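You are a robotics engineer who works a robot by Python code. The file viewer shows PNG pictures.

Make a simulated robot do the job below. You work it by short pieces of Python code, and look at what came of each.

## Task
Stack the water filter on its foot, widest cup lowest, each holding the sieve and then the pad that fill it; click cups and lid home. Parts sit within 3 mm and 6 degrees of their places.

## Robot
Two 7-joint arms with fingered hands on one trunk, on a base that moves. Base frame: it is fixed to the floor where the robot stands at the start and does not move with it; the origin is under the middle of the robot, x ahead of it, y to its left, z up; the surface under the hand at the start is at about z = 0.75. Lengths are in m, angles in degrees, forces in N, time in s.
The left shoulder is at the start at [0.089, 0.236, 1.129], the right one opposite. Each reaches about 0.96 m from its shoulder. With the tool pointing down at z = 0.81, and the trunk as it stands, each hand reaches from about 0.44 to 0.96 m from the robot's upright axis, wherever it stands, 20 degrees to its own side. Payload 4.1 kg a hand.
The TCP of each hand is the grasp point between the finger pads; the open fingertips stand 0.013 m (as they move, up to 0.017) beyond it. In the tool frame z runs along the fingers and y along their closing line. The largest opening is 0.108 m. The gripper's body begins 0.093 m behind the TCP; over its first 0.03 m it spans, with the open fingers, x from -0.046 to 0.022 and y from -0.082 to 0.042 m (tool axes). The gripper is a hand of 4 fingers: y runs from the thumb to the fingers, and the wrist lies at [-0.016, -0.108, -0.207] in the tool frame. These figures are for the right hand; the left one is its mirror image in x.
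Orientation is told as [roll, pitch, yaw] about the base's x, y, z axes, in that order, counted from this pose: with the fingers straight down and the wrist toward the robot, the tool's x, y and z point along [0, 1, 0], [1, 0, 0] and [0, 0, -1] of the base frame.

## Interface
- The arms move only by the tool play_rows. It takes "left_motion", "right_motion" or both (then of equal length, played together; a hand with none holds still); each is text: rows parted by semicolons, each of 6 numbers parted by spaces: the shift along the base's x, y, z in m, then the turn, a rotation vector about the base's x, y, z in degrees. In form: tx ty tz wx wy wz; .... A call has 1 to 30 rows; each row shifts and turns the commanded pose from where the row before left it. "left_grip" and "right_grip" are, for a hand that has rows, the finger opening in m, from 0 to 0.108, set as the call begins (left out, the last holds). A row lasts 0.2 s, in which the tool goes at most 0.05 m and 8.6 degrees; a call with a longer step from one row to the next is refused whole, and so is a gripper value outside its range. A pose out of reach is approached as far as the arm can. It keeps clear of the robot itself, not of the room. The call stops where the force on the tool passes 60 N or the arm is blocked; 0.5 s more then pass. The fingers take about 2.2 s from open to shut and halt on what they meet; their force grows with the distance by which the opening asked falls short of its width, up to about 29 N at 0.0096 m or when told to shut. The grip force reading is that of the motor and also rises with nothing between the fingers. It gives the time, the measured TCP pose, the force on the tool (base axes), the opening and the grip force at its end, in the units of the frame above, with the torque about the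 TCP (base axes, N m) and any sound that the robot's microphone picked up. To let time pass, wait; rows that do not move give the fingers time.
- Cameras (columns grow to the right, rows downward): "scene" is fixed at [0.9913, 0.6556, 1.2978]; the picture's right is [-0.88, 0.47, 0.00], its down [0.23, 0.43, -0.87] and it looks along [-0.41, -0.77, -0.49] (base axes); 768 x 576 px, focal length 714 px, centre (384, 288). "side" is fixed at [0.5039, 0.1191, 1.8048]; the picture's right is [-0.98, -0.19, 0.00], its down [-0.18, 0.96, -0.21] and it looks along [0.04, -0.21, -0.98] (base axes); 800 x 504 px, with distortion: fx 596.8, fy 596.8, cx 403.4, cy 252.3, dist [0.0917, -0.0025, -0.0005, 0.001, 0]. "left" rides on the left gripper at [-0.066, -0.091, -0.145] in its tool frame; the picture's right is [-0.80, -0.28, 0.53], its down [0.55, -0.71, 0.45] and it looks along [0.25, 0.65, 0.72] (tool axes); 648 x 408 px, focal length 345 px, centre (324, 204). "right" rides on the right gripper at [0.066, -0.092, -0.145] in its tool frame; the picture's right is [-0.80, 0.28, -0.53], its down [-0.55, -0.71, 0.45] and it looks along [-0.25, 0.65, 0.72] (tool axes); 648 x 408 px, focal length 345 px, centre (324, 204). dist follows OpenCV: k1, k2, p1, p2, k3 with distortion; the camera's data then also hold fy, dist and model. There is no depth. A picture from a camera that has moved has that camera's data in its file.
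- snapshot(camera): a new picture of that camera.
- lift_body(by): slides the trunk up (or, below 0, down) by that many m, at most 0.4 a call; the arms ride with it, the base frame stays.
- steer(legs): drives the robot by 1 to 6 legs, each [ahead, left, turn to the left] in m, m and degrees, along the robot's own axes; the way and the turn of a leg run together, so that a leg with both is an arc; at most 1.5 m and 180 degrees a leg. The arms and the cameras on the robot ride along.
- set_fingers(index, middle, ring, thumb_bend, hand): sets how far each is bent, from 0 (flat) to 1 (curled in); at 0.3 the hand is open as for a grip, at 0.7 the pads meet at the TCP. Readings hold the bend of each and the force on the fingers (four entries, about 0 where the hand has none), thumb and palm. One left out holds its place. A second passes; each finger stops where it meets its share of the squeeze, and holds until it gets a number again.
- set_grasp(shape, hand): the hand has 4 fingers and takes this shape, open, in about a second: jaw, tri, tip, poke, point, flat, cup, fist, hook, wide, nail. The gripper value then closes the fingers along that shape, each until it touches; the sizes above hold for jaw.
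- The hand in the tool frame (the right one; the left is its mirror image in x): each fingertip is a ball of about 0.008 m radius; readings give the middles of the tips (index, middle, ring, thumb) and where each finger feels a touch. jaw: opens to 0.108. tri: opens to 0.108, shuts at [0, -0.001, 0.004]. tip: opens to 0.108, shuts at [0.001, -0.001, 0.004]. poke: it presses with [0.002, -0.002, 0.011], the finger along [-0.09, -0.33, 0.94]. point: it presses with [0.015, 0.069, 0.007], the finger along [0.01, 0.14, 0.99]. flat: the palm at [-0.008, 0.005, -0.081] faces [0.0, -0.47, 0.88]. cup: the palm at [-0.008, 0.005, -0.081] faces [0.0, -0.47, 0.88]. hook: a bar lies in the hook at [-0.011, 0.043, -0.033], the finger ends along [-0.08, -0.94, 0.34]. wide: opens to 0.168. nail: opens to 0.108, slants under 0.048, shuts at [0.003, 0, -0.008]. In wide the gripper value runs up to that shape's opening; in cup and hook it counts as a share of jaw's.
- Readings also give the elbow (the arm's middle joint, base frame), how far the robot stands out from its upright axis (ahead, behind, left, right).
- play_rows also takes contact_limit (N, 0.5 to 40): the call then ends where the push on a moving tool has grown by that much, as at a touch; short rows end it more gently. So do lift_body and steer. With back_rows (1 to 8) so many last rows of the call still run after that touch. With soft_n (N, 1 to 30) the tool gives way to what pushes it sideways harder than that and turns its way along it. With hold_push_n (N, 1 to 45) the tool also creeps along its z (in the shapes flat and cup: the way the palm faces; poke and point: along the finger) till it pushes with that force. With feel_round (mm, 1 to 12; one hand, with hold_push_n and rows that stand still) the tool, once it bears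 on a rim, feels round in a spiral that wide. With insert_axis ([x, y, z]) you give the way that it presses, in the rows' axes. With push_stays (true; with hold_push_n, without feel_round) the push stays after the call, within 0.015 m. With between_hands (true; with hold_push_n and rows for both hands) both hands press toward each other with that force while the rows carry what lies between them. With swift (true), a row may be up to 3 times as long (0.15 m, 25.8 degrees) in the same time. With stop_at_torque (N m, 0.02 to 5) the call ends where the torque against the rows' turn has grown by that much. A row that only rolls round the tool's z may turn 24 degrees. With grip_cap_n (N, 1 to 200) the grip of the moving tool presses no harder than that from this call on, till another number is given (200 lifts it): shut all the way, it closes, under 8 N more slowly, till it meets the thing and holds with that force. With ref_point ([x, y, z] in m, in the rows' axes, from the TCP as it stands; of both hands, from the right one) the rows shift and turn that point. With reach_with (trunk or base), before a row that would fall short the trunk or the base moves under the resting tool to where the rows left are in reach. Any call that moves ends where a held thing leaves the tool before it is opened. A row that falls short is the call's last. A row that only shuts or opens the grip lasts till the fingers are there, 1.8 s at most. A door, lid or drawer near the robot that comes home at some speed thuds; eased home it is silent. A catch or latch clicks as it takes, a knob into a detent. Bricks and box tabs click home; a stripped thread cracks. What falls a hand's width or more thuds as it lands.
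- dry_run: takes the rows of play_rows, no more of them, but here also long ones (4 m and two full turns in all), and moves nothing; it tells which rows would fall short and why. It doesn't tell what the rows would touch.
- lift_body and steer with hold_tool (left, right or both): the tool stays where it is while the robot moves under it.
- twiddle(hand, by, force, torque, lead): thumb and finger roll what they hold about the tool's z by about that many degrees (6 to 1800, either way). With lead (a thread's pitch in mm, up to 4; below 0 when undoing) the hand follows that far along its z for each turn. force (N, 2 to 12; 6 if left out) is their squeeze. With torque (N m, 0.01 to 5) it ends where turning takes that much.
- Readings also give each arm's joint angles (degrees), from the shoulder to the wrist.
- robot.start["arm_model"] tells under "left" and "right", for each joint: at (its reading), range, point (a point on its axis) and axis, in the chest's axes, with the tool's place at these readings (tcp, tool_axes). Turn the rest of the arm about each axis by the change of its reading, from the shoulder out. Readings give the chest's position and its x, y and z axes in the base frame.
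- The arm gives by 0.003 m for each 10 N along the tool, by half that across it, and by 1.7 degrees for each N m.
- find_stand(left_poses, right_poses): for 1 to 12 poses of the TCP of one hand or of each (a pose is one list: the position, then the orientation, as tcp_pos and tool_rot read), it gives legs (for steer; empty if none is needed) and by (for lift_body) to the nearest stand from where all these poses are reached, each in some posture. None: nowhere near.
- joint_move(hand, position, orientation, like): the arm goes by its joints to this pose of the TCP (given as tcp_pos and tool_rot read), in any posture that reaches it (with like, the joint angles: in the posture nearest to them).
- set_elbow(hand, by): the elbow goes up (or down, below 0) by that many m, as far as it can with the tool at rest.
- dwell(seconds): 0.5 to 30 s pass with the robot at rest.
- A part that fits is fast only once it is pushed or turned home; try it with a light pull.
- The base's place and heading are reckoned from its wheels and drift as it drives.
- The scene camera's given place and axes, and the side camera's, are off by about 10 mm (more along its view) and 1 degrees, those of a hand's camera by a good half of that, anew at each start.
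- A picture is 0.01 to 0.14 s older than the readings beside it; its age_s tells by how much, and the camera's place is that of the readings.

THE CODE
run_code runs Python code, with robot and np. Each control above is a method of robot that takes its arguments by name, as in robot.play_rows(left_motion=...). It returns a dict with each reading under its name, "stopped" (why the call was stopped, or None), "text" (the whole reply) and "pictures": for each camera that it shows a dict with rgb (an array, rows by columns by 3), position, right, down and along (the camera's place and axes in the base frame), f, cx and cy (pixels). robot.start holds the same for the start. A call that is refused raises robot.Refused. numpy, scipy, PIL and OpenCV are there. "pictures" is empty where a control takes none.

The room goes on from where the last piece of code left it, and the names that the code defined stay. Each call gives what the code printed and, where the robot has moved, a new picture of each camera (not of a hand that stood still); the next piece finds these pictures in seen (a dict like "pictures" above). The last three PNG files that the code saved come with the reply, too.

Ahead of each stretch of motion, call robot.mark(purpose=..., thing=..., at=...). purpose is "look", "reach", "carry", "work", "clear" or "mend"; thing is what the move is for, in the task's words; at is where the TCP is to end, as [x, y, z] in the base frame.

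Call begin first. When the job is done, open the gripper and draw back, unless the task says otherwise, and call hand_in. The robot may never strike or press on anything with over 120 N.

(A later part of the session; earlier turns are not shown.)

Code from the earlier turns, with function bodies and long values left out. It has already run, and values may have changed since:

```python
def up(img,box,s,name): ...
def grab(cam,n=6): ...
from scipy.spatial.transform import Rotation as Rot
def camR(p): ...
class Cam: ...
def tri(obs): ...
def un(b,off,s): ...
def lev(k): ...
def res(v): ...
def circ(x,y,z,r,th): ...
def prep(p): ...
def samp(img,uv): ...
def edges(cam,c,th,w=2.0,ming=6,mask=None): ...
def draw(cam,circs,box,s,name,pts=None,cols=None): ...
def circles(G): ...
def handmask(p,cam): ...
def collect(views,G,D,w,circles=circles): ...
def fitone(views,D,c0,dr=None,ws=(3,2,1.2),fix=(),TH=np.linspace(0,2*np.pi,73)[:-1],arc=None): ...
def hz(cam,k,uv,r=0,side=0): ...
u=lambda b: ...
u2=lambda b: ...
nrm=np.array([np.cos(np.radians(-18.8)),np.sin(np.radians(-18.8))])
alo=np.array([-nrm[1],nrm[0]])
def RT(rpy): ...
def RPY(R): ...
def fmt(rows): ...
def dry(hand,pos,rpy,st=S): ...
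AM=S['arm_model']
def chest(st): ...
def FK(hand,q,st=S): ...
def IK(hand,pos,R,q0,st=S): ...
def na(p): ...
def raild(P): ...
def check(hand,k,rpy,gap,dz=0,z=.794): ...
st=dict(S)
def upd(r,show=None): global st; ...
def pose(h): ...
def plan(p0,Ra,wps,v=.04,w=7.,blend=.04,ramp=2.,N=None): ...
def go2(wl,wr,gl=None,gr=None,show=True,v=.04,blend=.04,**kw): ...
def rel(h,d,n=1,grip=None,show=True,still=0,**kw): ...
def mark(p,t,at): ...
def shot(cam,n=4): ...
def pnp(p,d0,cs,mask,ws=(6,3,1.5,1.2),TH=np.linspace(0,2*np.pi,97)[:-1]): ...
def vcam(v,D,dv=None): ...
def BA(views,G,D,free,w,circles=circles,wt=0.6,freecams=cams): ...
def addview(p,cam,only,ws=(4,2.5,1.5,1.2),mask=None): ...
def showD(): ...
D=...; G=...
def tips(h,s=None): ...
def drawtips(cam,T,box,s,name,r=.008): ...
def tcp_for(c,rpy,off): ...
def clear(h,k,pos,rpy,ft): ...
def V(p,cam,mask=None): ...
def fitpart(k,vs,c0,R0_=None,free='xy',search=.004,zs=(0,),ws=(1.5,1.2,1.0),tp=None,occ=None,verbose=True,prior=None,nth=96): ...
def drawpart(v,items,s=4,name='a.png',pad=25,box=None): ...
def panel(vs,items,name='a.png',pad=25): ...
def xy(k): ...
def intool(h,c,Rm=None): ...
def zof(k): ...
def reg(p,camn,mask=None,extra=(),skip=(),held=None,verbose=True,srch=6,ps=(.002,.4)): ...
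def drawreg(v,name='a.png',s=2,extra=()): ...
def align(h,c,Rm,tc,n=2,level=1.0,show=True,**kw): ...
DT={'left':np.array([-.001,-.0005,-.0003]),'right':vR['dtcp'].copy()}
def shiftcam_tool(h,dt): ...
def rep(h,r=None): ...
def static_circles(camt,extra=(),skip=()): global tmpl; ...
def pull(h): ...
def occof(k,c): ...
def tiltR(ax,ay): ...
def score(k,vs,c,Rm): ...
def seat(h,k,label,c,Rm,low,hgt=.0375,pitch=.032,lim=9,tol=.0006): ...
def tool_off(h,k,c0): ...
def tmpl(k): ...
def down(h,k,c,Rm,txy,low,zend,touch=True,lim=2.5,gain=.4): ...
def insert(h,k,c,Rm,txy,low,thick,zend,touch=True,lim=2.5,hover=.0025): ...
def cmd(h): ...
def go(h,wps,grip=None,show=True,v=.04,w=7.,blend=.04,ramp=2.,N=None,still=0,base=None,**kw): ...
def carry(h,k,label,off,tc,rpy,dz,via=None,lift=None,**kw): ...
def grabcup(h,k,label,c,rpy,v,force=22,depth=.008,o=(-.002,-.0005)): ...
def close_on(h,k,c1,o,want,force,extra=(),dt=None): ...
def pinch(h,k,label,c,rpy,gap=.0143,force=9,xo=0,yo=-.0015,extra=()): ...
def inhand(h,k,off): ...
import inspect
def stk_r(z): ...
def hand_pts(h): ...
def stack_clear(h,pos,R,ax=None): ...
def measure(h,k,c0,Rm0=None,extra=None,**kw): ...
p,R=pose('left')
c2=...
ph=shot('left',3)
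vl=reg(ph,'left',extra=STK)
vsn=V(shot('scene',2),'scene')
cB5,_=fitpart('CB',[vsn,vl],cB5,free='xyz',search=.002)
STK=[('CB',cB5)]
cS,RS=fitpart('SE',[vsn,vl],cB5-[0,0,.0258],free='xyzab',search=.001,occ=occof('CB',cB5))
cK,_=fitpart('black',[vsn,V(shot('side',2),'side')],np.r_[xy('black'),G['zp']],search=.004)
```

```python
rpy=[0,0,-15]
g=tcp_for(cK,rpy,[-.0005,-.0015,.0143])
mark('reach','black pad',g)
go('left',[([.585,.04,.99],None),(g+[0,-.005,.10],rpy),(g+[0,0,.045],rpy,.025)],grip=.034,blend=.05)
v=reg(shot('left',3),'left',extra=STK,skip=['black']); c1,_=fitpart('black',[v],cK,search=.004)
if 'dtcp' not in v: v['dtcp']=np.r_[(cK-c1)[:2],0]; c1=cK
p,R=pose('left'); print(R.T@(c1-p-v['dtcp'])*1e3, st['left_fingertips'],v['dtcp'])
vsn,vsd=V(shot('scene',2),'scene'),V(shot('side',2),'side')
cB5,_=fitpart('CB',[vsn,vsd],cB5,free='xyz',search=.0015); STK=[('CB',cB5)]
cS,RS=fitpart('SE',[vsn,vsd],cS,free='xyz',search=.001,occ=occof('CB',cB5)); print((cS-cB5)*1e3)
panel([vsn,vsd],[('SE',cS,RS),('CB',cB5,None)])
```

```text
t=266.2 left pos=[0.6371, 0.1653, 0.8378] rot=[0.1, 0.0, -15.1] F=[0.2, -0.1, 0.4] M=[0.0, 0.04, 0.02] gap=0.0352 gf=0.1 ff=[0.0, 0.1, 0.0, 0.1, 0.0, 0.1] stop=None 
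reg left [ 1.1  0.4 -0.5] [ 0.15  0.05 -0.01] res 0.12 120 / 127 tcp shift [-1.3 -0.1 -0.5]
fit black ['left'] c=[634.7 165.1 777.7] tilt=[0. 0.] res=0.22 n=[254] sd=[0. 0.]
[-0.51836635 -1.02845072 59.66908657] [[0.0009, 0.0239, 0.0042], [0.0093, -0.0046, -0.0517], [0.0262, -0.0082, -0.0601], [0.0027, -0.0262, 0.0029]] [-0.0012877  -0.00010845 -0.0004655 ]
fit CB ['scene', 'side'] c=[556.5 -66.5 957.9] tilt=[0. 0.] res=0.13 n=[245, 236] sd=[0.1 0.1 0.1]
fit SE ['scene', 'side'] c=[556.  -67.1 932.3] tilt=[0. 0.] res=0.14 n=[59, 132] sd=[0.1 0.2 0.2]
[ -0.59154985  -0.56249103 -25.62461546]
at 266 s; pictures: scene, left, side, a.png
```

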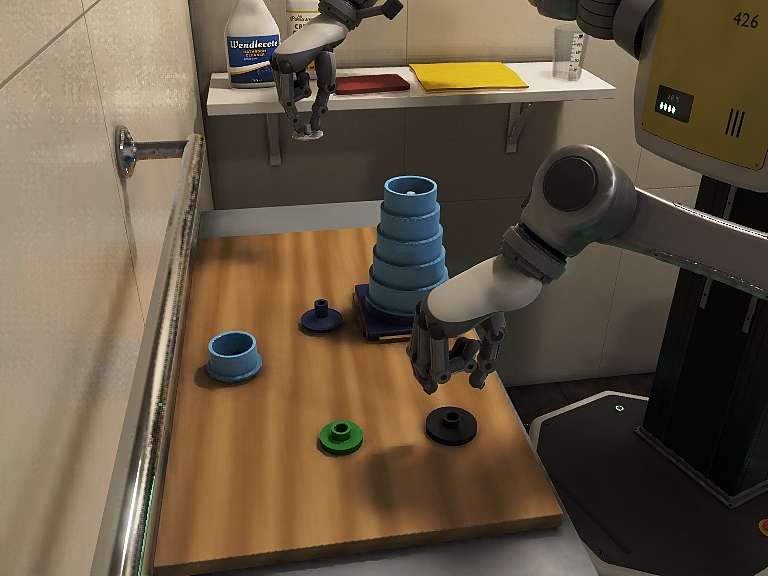

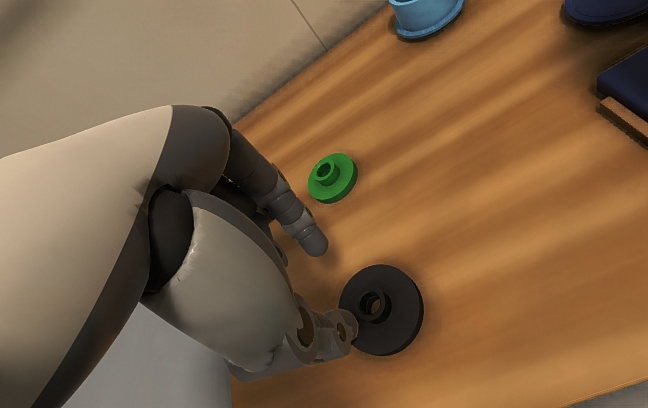

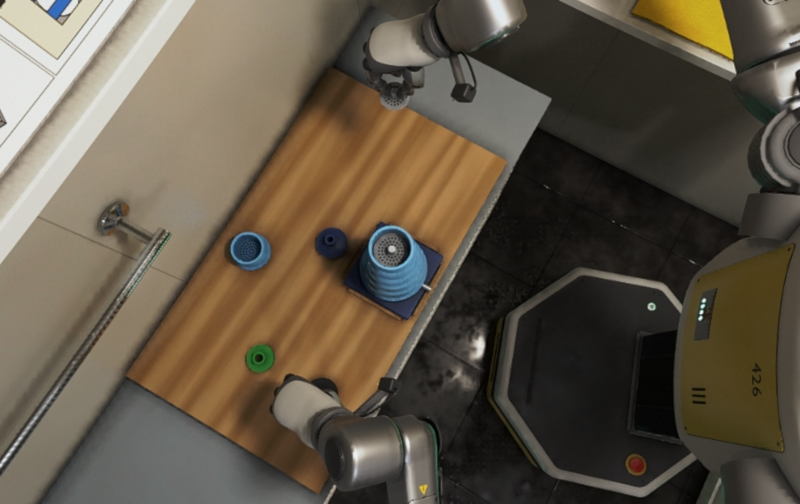

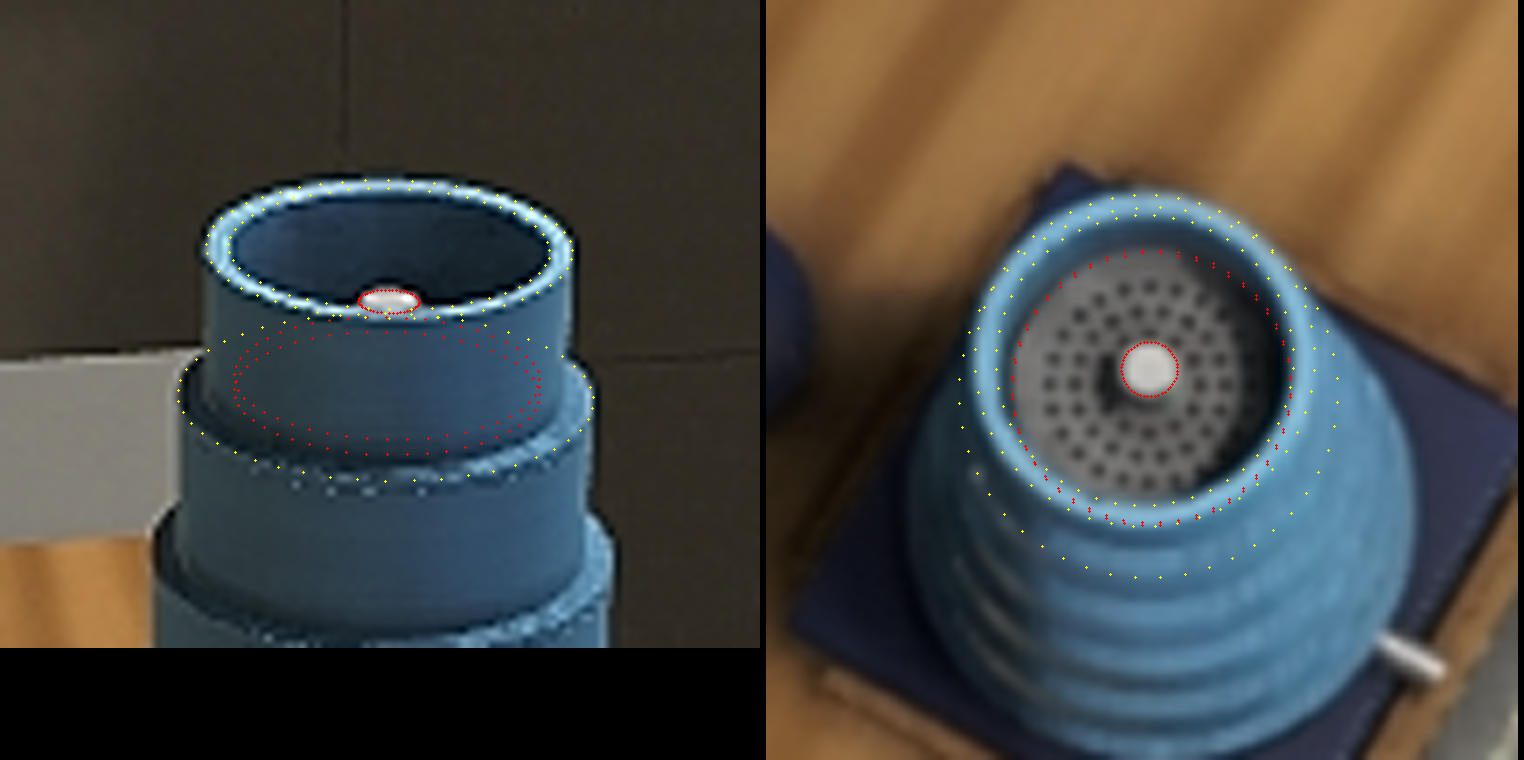

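```python
DT['left']=v['dtcp']
offL=pinch('left','black','black pad',cK,rpy,gap=.0143,force=9,xo=0.0,yo=-.0015,extra=STK)
print(st['left_finger forces'])
```

```text
actual-cmd [-0.3  1.6  0.2]
t=267.7 left pos=[0.6369, 0.1667, 0.7921] rot=[0.1, 0.0, -15.0] F=[0.3, 0.4, 0.2] M=[0.01, -0.01, 0.0] gap=0.0352 gf=0.1 ff=[0.0, 0.1, 0.1, 0.1, 0.0, 0.0] stop=None 
reg left [ 0.4  0.5 -0.3] [ 0.05 -0.05  0.01] res 0.19 77 / 83 tcp shift [-0.9  0.1 -0.3]
fit black ['left'] c=[634.5 165.5 777.7] tilt=[0. 0.] res=0.22 n=[246] sd=[0. 0.]
  before closing, in tool [-1.7 -1.1 14.1] actual-cmd [-0.1  2.5 -0.2]
t=270.8 left pos=[0.6369, 0.1666, 0.7924] rot=[0.1, 0.0, -15.0] F=[1.0, 0.4, 1.0] M=[0.01, -0.04, 0.01] gap=0.0171 gf=4.1 ff=[3.1, 0.1, 0.0, 0.0, 2.9, 0.0] stop=None {'left_mean force': [0.07, -0.07, 0.2]}
   [[-0.0002, 0.0158, 0.0037], [0.0095, -0.0028, -0.062], [0.0266, -0.0053, -0.0693], [0.0009, -0.0169, 0.0034]] [[-0.0014, 0.01, 0.004], None, None, [-0.0019, -0.0096, 0.0037]]
reg left [ 0.5  0.7 -0.4] [ 0.04 -0.03  0.01] res 0.18 76 / 82 tcp shift [-1.   0.1 -0.4]
fit black ['left'] c=[635.7 163.6 777.7] tilt=[0. 0.] res=0.21 n=[217] sd=[0. 0.]
  held, in tool [-3.1  0.6 14.4]
[3.1, 0.1, 0.0, 0.0, 2.9, 0.0]
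at 271 s; pictures: scene, left, side
```

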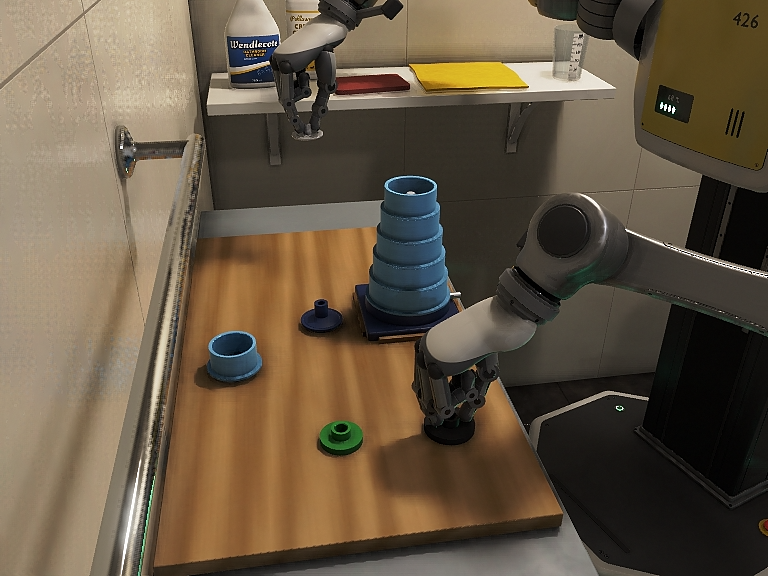

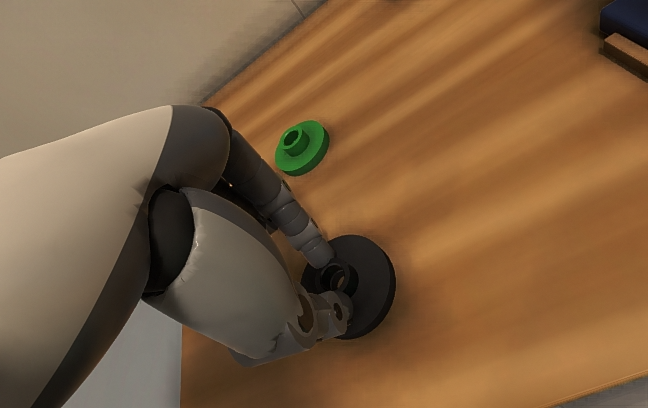

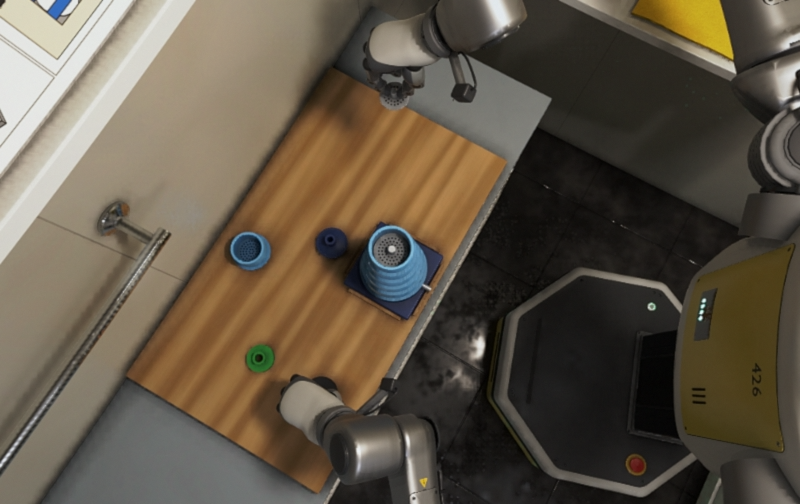

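```python
txy=(cB5[:2]+cS[:2])/2
tc=np.r_[txy,cB5[2]+.017]
carry('left','black','black pad',offL,tc,rpy,.027,lift=np.array([0,0,.04]),via=[([.595,.065,1.005],None,.035)])
c,Rm,vs=measure('left','black',tc,search=.004,items=[('CB',cB5,None)])
print((c-tc)*1e3, st['left_finger forces'])
```

```text
t=273.0 left pos=[0.6026, 0.087, 0.9698] rot=[0.0, 0.0, -15.1] F=[-0.3, 0.3, 0.7] M=[0.03, 0.03, 0.02] gap=0.0032 gf=0.0 ff=[0.0, 0.0, 0.1, 0.0, 0.0, 0.1] stop=stopped in row 9 (left hand): the held thing left the tool; the commanded p {'heard': 'thud'}
reg left [ 0.3  0.8 -0.2] [-0.02 -0.01  0.07] res 0.13 384 / 474 tcp shift [-0.7  0.2 -0.4]
fit black ['scene', 'left'] c=[552.8 -68.1 974.4] tilt=[-2.  -0.2] res=0.30 n=[128, 28] sd=[0.1 0.1 0.2 8.7 8.3]
[-3.44425702 -1.32901226 -0.54418402] [0.0, 0.0, 0.1, 0.0, 0.0, 0.1]
at 273 s; pictures: scene, left, side, a.png
```

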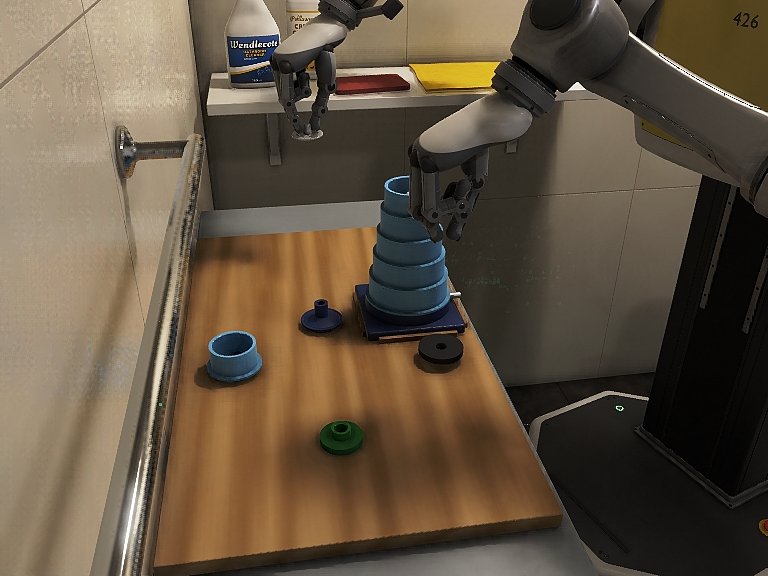

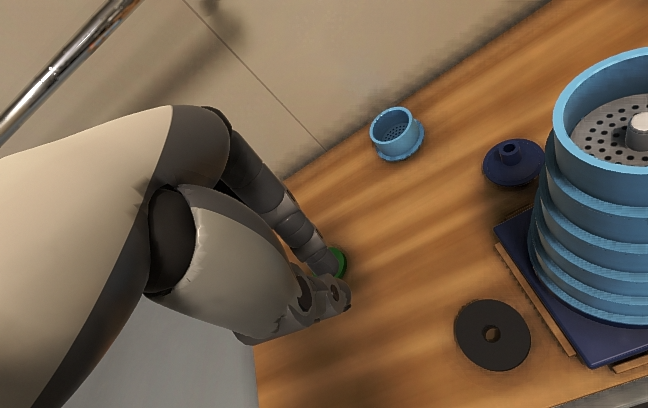

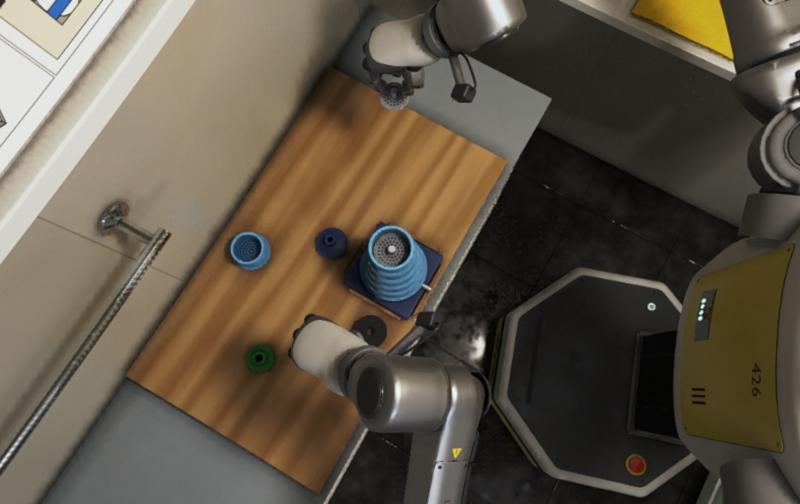

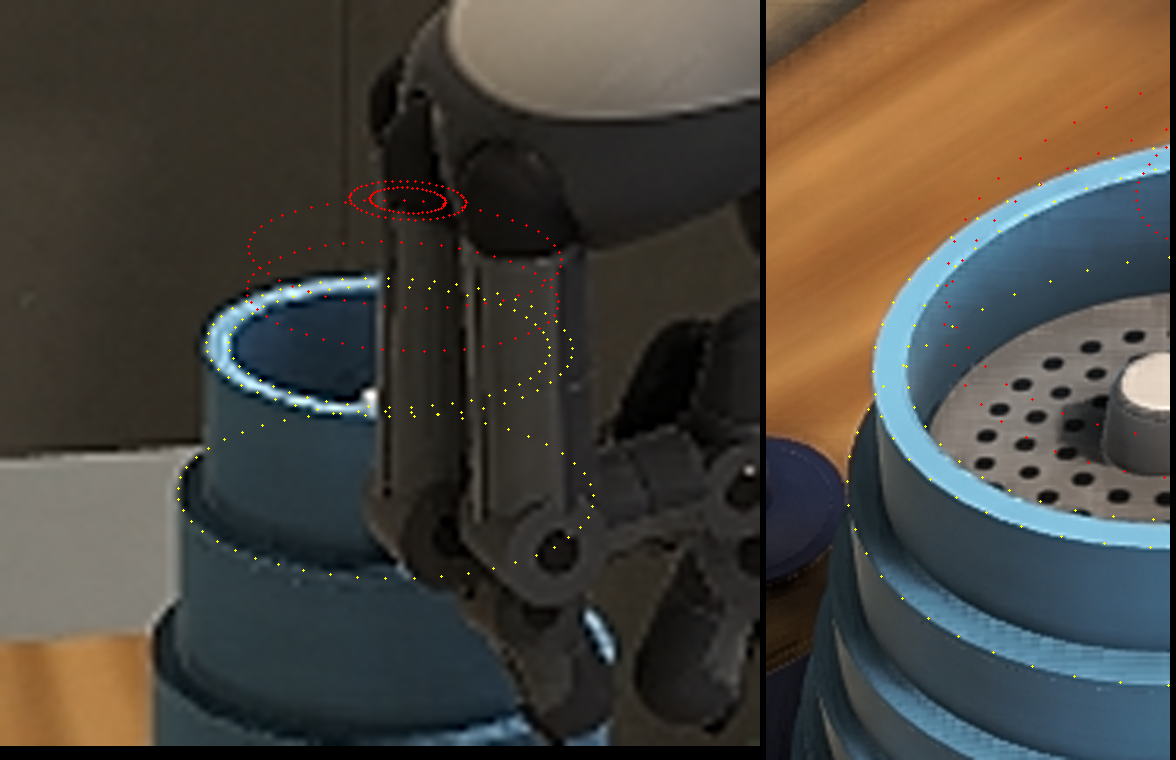

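```python
vsn,vsd=V(shot('scene',2),'scene'),V(shot('side',2),'side')
ph=shot('left',3); vl=reg(ph,'left',extra=STK)
cam=vcam(vl,D)
# ray through the hole centre in the left picture
from scipy.optimize import least_squares
s=least_squares(lambda x: cam.proj(np.array([[x[0],x[1],.7877]]))[0]-[491,333],[.57,.05]); print(s.x)
FL=np.diag([1.,-1,-1])
cI,RI=fitpart('black',[vsn,vl,vsd],np.r_[s.x,.7797],FL,free='xyzab',search=.003)
cB5n,_=fitpart('CB',[vsd,vl],cB5,free='xyz',search=.0015)
panel([vsn,vl,vsd],[('black',cI,RI)])
print(na(cI[None]),na(cB5[None]), st['left_joint angles'], st.get('left_bend'), [k for k in st if k.startswith('left')])
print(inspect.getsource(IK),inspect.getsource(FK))
```

```text
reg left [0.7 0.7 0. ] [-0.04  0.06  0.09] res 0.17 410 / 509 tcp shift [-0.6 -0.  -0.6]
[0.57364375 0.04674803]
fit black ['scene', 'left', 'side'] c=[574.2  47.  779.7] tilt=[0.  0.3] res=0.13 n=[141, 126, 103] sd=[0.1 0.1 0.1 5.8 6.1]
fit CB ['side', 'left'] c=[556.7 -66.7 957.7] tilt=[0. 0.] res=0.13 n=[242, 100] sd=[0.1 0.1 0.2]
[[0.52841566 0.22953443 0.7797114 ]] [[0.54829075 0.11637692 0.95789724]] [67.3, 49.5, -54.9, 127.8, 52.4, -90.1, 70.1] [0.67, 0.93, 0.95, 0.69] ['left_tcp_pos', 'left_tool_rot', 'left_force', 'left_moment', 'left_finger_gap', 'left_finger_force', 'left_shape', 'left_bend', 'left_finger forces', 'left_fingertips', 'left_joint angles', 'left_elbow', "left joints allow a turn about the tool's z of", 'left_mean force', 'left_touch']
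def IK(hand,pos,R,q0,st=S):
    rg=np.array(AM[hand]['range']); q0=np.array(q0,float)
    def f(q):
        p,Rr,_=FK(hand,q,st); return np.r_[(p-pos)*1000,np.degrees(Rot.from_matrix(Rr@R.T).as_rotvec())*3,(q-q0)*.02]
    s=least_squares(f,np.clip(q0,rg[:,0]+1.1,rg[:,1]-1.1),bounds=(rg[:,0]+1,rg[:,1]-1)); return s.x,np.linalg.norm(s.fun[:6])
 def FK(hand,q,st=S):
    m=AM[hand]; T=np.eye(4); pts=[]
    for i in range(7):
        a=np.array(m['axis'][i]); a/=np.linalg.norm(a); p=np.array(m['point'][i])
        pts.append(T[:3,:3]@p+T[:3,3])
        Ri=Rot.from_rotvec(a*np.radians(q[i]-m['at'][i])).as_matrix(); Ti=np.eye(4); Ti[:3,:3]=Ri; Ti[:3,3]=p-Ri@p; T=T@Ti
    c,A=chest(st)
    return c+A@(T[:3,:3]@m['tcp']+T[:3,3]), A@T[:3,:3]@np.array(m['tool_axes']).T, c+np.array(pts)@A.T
at 273 s; pictures: none, as the robot has not moved
```

```python
def RL_(yaw,al):
    R=RT([0,0,yaw]); return Rot.from_rotvec(R[:,1]*np.radians(al)).as_matrix()@R
q0=st['left_joint angles']; cmid=cI+[0,0,.004]
rg=np.array(AM['left']['range']); print(rg.T)
for yaw in(-50,-35,-19,0,15):
    for al in(-50,-58):
        R=RL_(yaw,al); pos=cmid-R@[.0005,0,.004]
        q,e=IK('left',pos,R,q0,st); _,_,pts=FK('left',q,st)
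        print('pick',yaw,al,'%.1f'%e,np.round(q),'elbow',np.round(pts[3],2),'wrist',np.round(pts[5],2),np.round(pts[6],2),'stack',np.round(stack_clear('left',pos,R).min()*1e3))
for yaw in(-100,-85,-70,-50,-30):
    for al in(60,70):
        R=RL_(yaw,al); pos=np.array([.655,.15,.797])
        q,e=IK('left',pos,R,q0,st); _,_,pts=FK('left',q,st)
        print('put',yaw,al,'%.1f'%e,np.round(q),'elbow',np.round(pts[3],2),'wrist',np.round(pts[5],2),np.round(pts[6],2),'stack',np.round(stack_clear('left',pos,R).min()*1e3),'cam',np.round(na((pos+R@[-.066,-.091,-.145])[None]),3))
# board corners from the side picture
cs=vcam(vsd,D)
for uv in[(128,379),(318,493),(506,160),(333,68)]:
    s=least_squares(lambda x: cs.proj(np.array([[x[0],x[1],.7697]]))[0]-uv,[.6,.05]); print(np.round(s.x,3),np.round(na(np.r_[s.x,0][None])[0,:2],3))
for uv in[(340,478),(415,345),(550,98)]:
    s=least_squares(lambda x: cs.proj(np.array([[x[0],x[1],.75]]))[0]-uv,[.6,.05]); print('counter',np.round(s.x,3),np.round(na(np.r_[s.x,0][None])[0,:2],3))
```

```text
[[ -66.  -23. -147.    2. -164. -115. -172.]
 [ 170.  147.  147.  144.  164.  115.  172.]]
pick -50 -50 0.0 [ 37.  31. -27.  92.  94. -74.   7.] elbow [0.33 0.39 0.87] wrist [0.64 0.24 0.91] [0.63 0.19 0.88] stack 42.0
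pick -50 -58 0.0 [ 36.  27. -22.  86.  98. -79.   5.] elbow [0.33 0.37 0.86] wrist [0.65 0.25 0.88] [0.64 0.2  0.86] stack 42.0
pick -35 -50 0.0 [ 32.  37. -33. 104.  86. -57.  23.] elbow [0.3  0.44 0.87] wrist [0.58 0.25 0.91] [0.59 0.2  0.88] stack 50.0
pick -35 -58 0.0 [ 29.  32. -26.  99.  91. -62.  19.] elbow [0.29 0.41 0.85] wrist [0.59 0.26 0.88] [0.6  0.21 0.86] stack 51.0
pick -19 -50 0.0 [ 30.  45. -44. 114.  63. -40.  53.] elbow [0.27 0.48 0.89] wrist [0.53 0.24 0.91] [0.55 0.2  0.88] stack 58.0
pick -19 -58 0.0 [ 26.  42. -38. 112.  74. -39.  44.] elbow [0.26 0.47 0.87] wrist [0.53 0.26 0.88] [0.55 0.21 0.86] stack 59.0
pick 0 -50 0.0 [ 19.  36. -40. 121.  29. -49.  78.] elbow [0.22 0.44 0.82] wrist [0.47 0.22 0.91] [0.5  0.18 0.88] stack 65.0
pick 0 -58 0.0 [ 15.  34. -36. 119.  35. -42.  73.] elbow [0.2  0.43 0.81] wrist [0.47 0.23 0.88] [0.5  0.2  0.86] stack 66.0
pick 15 -50 0.0 [ 15.  29. -41. 123.   7. -57.  93.] elbow [0.19 0.4  0.79] wrist [0.43 0.18 0.91] [0.47 0.16 0.88] stack 60.0
pick 15 -58 0.0 [  8.  23. -34. 122.  10. -49.  86.] elbow [0.15 0.37 0.77] wrist [0.42 0.2  0.88] [0.46 0.17 0.86] stack 61.0
put -100 60 0.0 [ 42.  61. -72. 108.  -4.  -7.  -1.] elbow [0.29 0.53 0.99] wrist [0.51 0.29 0.91] [0.54 0.25 0.89] stack 120.0 cam [[0.401 0.419 0.812]]
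put -100 70 0.0 [ 29.  55. -58. 106. -13.  -5.  -9.] elbow [0.25 0.52 0.92] wrist [0.49 0.29 0.88] [0.52 0.25 0.87] stack 115.0 cam [[0.401 0.419 0.785]]
put -85 60 0.0 [ 44.  59. -76. 112. -18. -28.  18.] elbow [0.3  0.52 0.98] wrist [0.48 0.24 0.91] [0.52 0.21 0.89] stack 106.0 cam [[0.39  0.372 0.812]]
put -85 70 0.0 [ 42.  58. -77. 107. -42. -28.  32.] elbow [0.3  0.52 0.97] wrist [0.46 0.24 0.88] [0.5  0.21 0.87] stack 99.0 cam [[0.39  0.372 0.785]]
put -70 60 0.0 [ 53.  55. -88. 114. -19. -51.  31.] elbow [0.34 0.5  1.  ] wrist [0.46 0.19 0.91] [0.5  0.18 0.89] stack 94.0 cam [[0.391 0.325 0.812]]
put -70 70 0.0 [ 56.  54. -96. 111. -33. -57.  38.] elbow [0.35 0.49 1.01] wrist [0.44 0.19 0.88] [0.49 0.17 0.87] stack 86.0 cam [[0.391 0.324 0.785]]
put -50 60 0.0 [ 62.  47. -97. 114. -10. -78.  42.] elbow [0.4  0.44 1.02] wrist [0.45 0.12 0.91] [0.5  0.12 0.89] stack 84.0 cam [[0.412 0.265 0.812]]
put -50 70 0.0 [  65.   43. -105.  111.  -17.  -85.   44.] elbow [0.41 0.42 1.02] wrist [0.44 0.11 0.88] [0.49 0.11 0.87] stack 75.0 cam [[0.412 0.264 0.785]]
put -30 60 0.0 [  69.   37. -101.  109.    6.  -98.   53.] elbow [0.43 0.37 1.03] wrist [0.48 0.06 0.91] [0.52 0.07 0.89] stack 52.0 cam [[0.452 0.215 0.812]]
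put -30 70 0.0 [  72.   33. -108.  106.    3. -103.   54.] elbow [0.45 0.34 1.03] wrist [0.47 0.04 0.88] [0.52 0.06 0.87] stack 42.0 cam [[0.452 0.215 0.785]]
[0.957 0.2  ] [0.842 0.498]
[0.605 0.316] [0.471 0.494]
[ 0.394 -0.309] [ 0.473 -0.165]
[ 0.746 -0.427] [ 0.844 -0.164]
counter [0.576 0.291] [0.452 0.461]
counter [0.494 0.053] [0.451 0.21 ]
counter [ 0.331 -0.454] [ 0.46  -0.324]
at 273 s; pictures: none, as the robot has not moved
```

```python
def pinchpose(cm,yaw,al,ti,tt):
    R=RL_(yaw,al); d=R@(np.array(ti)-np.array(tt)); d/=np.linalg.norm(d)
    dh=np.r_[d[:2],0]; dh/=np.linalg.norm(dh); w=np.cross(d,dh); R=Rot.from_rotvec(w).as_matrix()@R
    return cm-R@((np.array(ti)+np.array(tt))/2),R
TI,TT=[.0005,.0355,.0043],[.0038,-.0365,.003]
gP,RP=pinchpose(cmid,-19,-52,TI,TT); print(gP,np.round(RP,2))
hov=gP+np.r_[alo*.012,.04]
wps=[(hov+np.r_[alo*.025,.05],RL_(-18,-40)),(hov,RP,.025)]
rows=plan(cmd('left'),pose('left')[1],wps); P,R=cmd('left').copy(),pose('left')[1]
for r in rows:
    P=P+r[:3]; R=Rot.from_rotvec(np.radians(r[3:])).as_matrix()@R; print(np.round(P,3),np.round(stack_clear('left',P,R).min()*1e3),end=' | ')
mark('mend','black pad',gP)
go('left',wps,grip=.072)
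print(st['left_fingertips'],st['left_joint angles'])
vl=reg(shot('left',3),'left',extra=STK); c1,R1=fitpart('black',[vl],cI,FL,search=.003)
print(vl.get('dtcp'),(c1-cI)*1e3)
```

```text
[0.57526507 0.04826765 0.78764073] [[ 0.18  0.95 -0.27]
 [ 0.59 -0.33 -0.74]
 [-0.79 -0.02 -0.62]]
[0.602 0.085 0.965] 119.0 | [0.601 0.085 0.955] 117.0 | [0.598 0.084 0.941] 117.0 | [0.596 0.084 0.926] 116.0 | [0.593 0.084 0.912] 115.0 | [0.591 0.083 0.899] 114.0 | [0.589 0.081 0.886] 112.0 | [0.586 0.077 0.868] 105.0 | [0.582 0.069 0.848] 95.0 | [0.58  0.062 0.833] 86.0 | [0.579 0.06  0.828] 83.0 | t=275.8 left pos=[0.5802, 0.0604, 0.8277] rot=[-51.9, 1.4, -19.0] F=[0.3, -0.2, -0.6] M=[-0.01, 0.01, -0.01] gap=0.07 gf=0.0 ff=[0.0, 0.0, 0.1, 0.0, 0.0, 0.0] stop=None 
[[0.0005, 0.0435, 0.0037], [0.01, -0.0043, -0.05], [0.0274, -0.0063, -0.0597], [0.0058, -0.0441, 0.0034]] [32.6, 48.6, -42.2, 117.3, 68.2, -41.4, 55.3]
reg left [-1.5  0.2  0.3] [-0.03 -0.34  0.08] res 0.16 353 / 391 tcp shift [ 0.3  0.1 -0.4]
fit black ['left'] c=[573.7  48.2 779.7] tilt=[0. 0.] res=0.14 n=[52] sd=[0.1 0.1]
[ 0.00026484  0.0001302  -0.00043412] [-0.45864871  1.23063974  0.        ]
at 276 s; pictures: scene, left, side
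```

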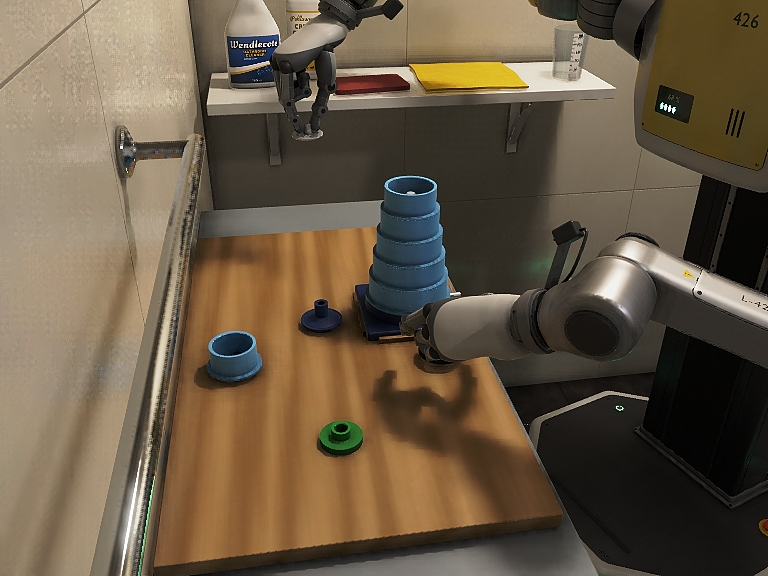

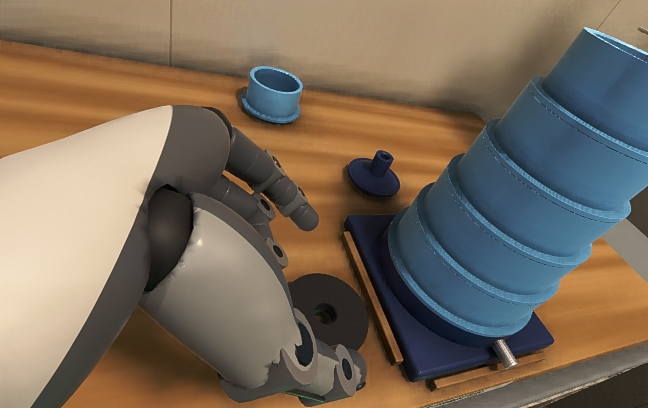

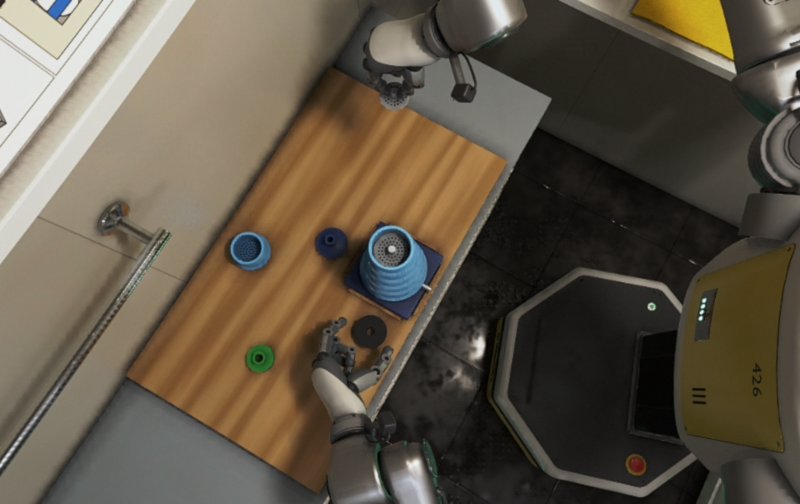

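```python
TI,TT=[.0005,.0355,.004],[.0044,-.0365,.0033]
gP,RP=pinchpose(cmid,-19,-52,TI,TT)
act=pose('left')[0]+vl['dtcp']; cm=cmd('left'); print('act-cmd',(act-cm)*1e3)
r=go('left',[(gP+np.r_[alo*.002,.008],RP,.016),(gP,RP,.005)],blend=.003,ramp=1.5,base=cm+.4*(act-cm),contact_limit=3)
vl=reg(shot('left',3),'left',extra=STK); c1,R1=fitpart('black',[vl,V(shot('side',2),'side')],cI,FL,search=.002)
p,R=pose('left'); T=p+vl['dtcp']+np.array(st['left_fingertips'])@R.T
print('tips - pad mid',np.round((T-cmid)@np.array([nrm.tolist()+[0],alo.tolist()+[0],[0,0,1]]).T*1e3,1))
print('closed tips - pad mid',np.round((p+vl['dtcp']+np.array([TI,TT])@R.T-cmid)@np.array([nrm.tolist()+[0],alo.tolist()+[0],[0,0,1]]).T*1e3,1))
panel([vl,V(shot('side',2),'side')],[('black',c1,FL)])
```

```text
act-cmd [ 0.92168341  1.23633666 -1.14471459]
t=278.2 left pos=[0.5749, 0.049, 0.7863] rot=[-51.8, 2.0, -19.0] F=[-0.2, -0.2, 0.1] M=[-0.02, 0.0, 0.0] gap=0.07 gf=0.1 ff=[0.1, 0.0, 0.0, 0.0, 0.0, 0.1] stop=None 
reg left [1.  0.1 0.5] [0.16 0.13 0.07] res 0.21 382 / 416 tcp shift [-0.6 -0.6 -0.5]
fit black ['left', 'side'] c=[573.9  46.9 779.7] tilt=[0. 0.] res=0.13 n=[77, 125] sd=[0.1 0.1]
tips - pad mid [[ 43.   -1.4  -2.1]
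 [ -3.7  46.8  25.3]
 [ -5.9  65.2  17.7]
 [-44.7   2.4  -3. ]]
closed tips - pad mid [[ 35.   -1.6  -2. ]
 [-37.    1.6  -2.1]]
at 278 s; pictures: scene, left, side, a.png
```

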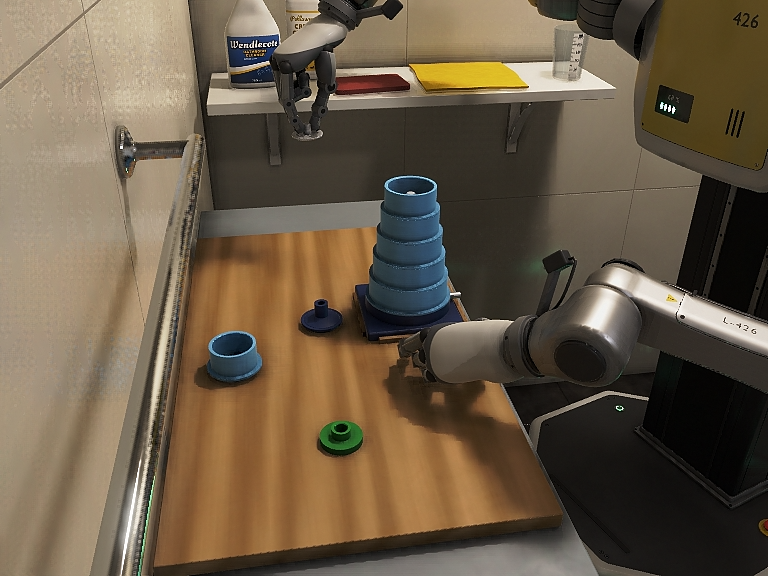

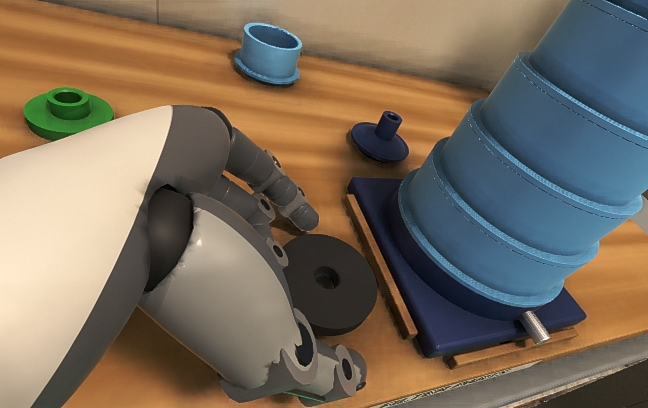

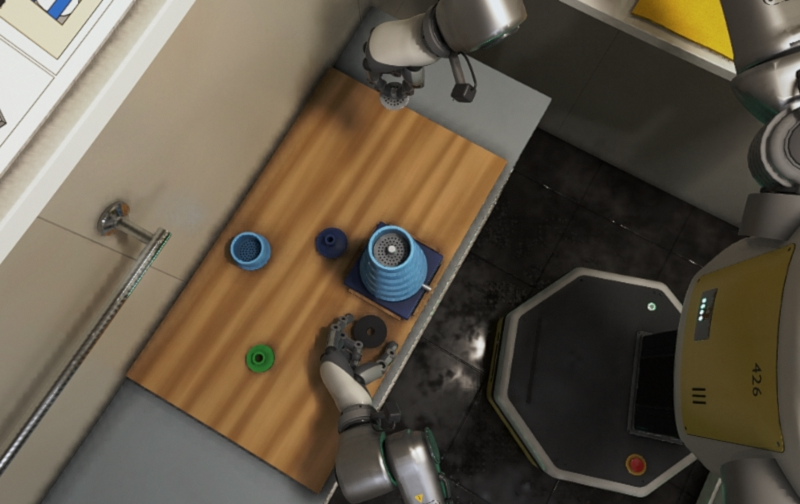

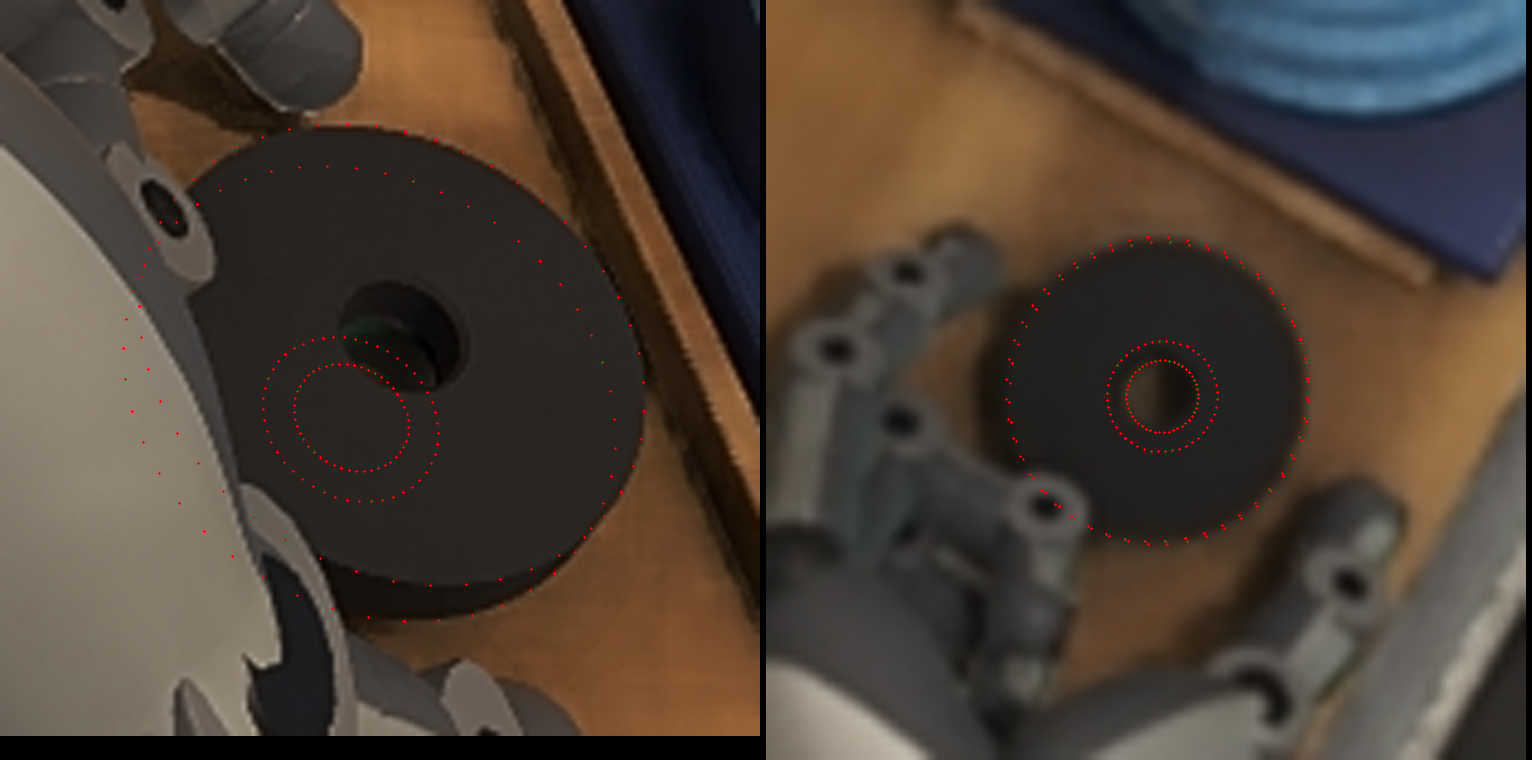

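```python
B3=np.array([nrm.tolist()+[0],alo.tolist()+[0],[0,0,1]])
rel('left',np.r_[nrm*.0005,.0018],n=1)
vl=reg(shot('left',3),'left',extra=STK); p,R=pose('left')
e=(p+vl['dtcp']+np.array([TI,TT])@R.T-cmid)@B3.T; print(np.round(e*1e3,1))
assert abs(e[:,2].mean())<.0015 and abs(e[:,1].mean())<.0025
rel('left',[0,0,0],n=1,still=5,grip=.04,grip_cap_n=10)
print(st['left_fingertips'],st.get('left_touch'))
vl=reg(shot('left',3),'left',extra=STK); vsd=V(shot('side',2),'side')
c1,R1=fitpart('black',[vl,vsd],cI,FL,free='xyzab',search=.002)
p,R=pose('left'); m1=c1-R1[:,2]*.004
tch=np.array([st['left_touch'][0],st['left_touch'][3]])
print('touch in pad',np.round((p+vl['dtcp']+tch@R.T-m1)@B3.T*1e3,1))
panel([vl,vsd],[('black',c1,R1)])
```

```text
t=278.9 left pos=[0.5751, 0.0483, 0.79] rot=[-51.9, 2.0, -19.1] F=[-0.1, -0.3, 0.9] M=[0.01, -0.02, 0.03] gap=0.07 gf=0.1 ff=[0.0, 0.0, 0.0, 0.0, 0.1, 0.1] stop=None 
reg left [ 1.5  1.2 -0.4] [ 0.06 -0.01 -0.01] res 0.21 378 / 412 tcp shift [-2.  -0.6 -0.1]
[[ 34.1  -2.8   2.1]
 [-37.9   0.6   1.9]]
Traceback (most recent call last):
  File "code102", line 5, in <module>
    assert abs(e[:,2].mean())<.0015 and abs(e[:,1].mean())<.0025
           ^^^^^^^^^^^^^^^^^^^^^^^^^^^^^^^^^^^^^^^^^^^^^^^^^^^^^
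AssertionError
at 279 s; pictures: scene, side
```

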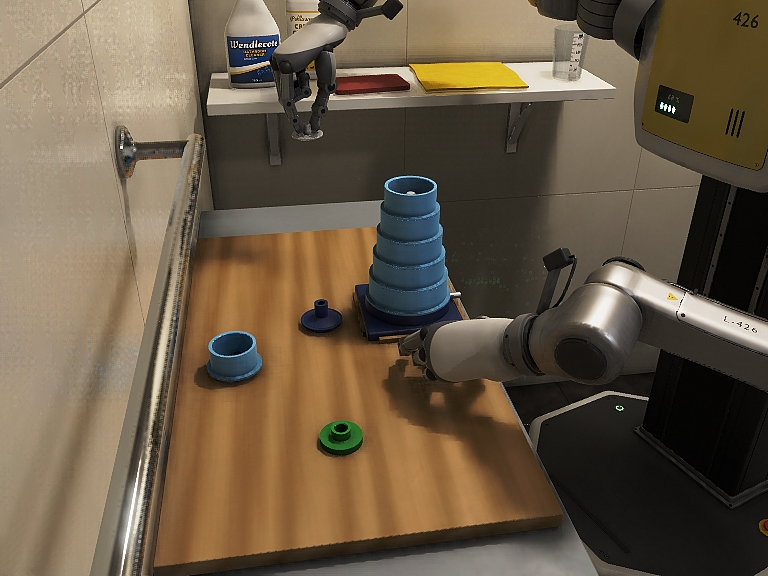

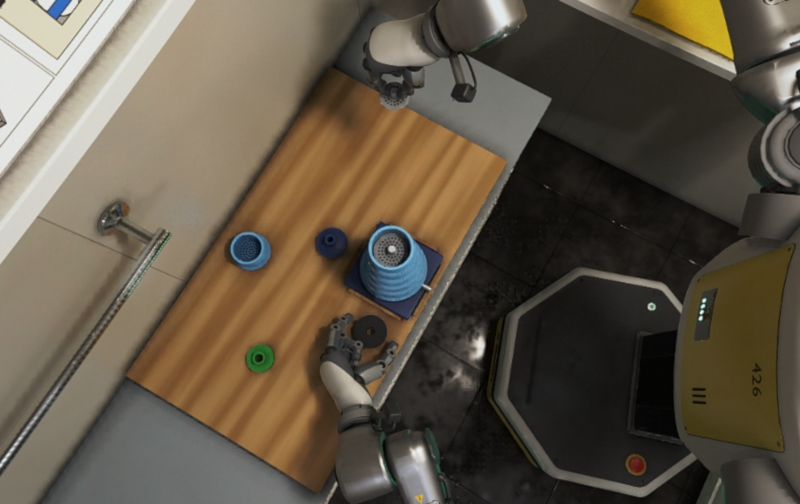

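```python
rel('left',np.r_[nrm*.0006+alo*.0004,-.0009],n=1,still=6,grip=.04,grip_cap_n=10)
print(st['left_fingertips'],st.get('left_touch'))
vl=reg(shot('left',3),'left',extra=STK); vsd=V(shot('side',2),'side')
c1,R1=fitpart('black',[vl,vsd],cI,FL,free='xyzab',search=.002)
p,R=pose('left'); m1=c1-R1[:,2]*.004
tch=np.array([st['left_touch'][0],st['left_touch'][3]])
print('touch in pad',np.round((p+vl['dtcp']+tch@R.T-m1)@B3.T*1e3,1))
panel([vl,vsd],[('black',c1,R1)])
```

```text
t=280.8 left pos=[0.576, 0.0485, 0.7901] rot=[-51.9, 2.0, -19.0] F=[0.0, 0.7, 0.0] M=[0.0, -0.03, 0.01] gap=0.0503 gf=9.6 ff=[8.9, 0.0, 0.0, 0.1, 9.0, 0.1] stop=None {'left_mean force': [-0.17, 0.04, -0.01]}
[[0.0002, 0.0328, 0.0042], [0.0094, -0.0027, -0.0621], [0.0269, -0.0061, -0.0699], [0.003, -0.0354, 0.0027]] [[-0.0003, 0.0275, 0.0051], None, None, [0.0015, -0.0293, 0.0043]]
reg left [2.  0.3 0.2] [ 0.1  -0.05  0.02] res 0.21 381 / 410 tcp shift [-1.6 -1.6  0.2]
fit black ['left', 'side'] c=[573.3  46.4 779.2] tilt=[-0.1 -0.4] res=0.13 n=[60, 119] sd=[ 0.1  0.2  0.3 12.8  7.9]
touch in pad [[ 28.3  -3.5   3.2]
 [-28.5  -1.6   4.3]]
at 281 s; pictures: scene, left, side, a.png
```

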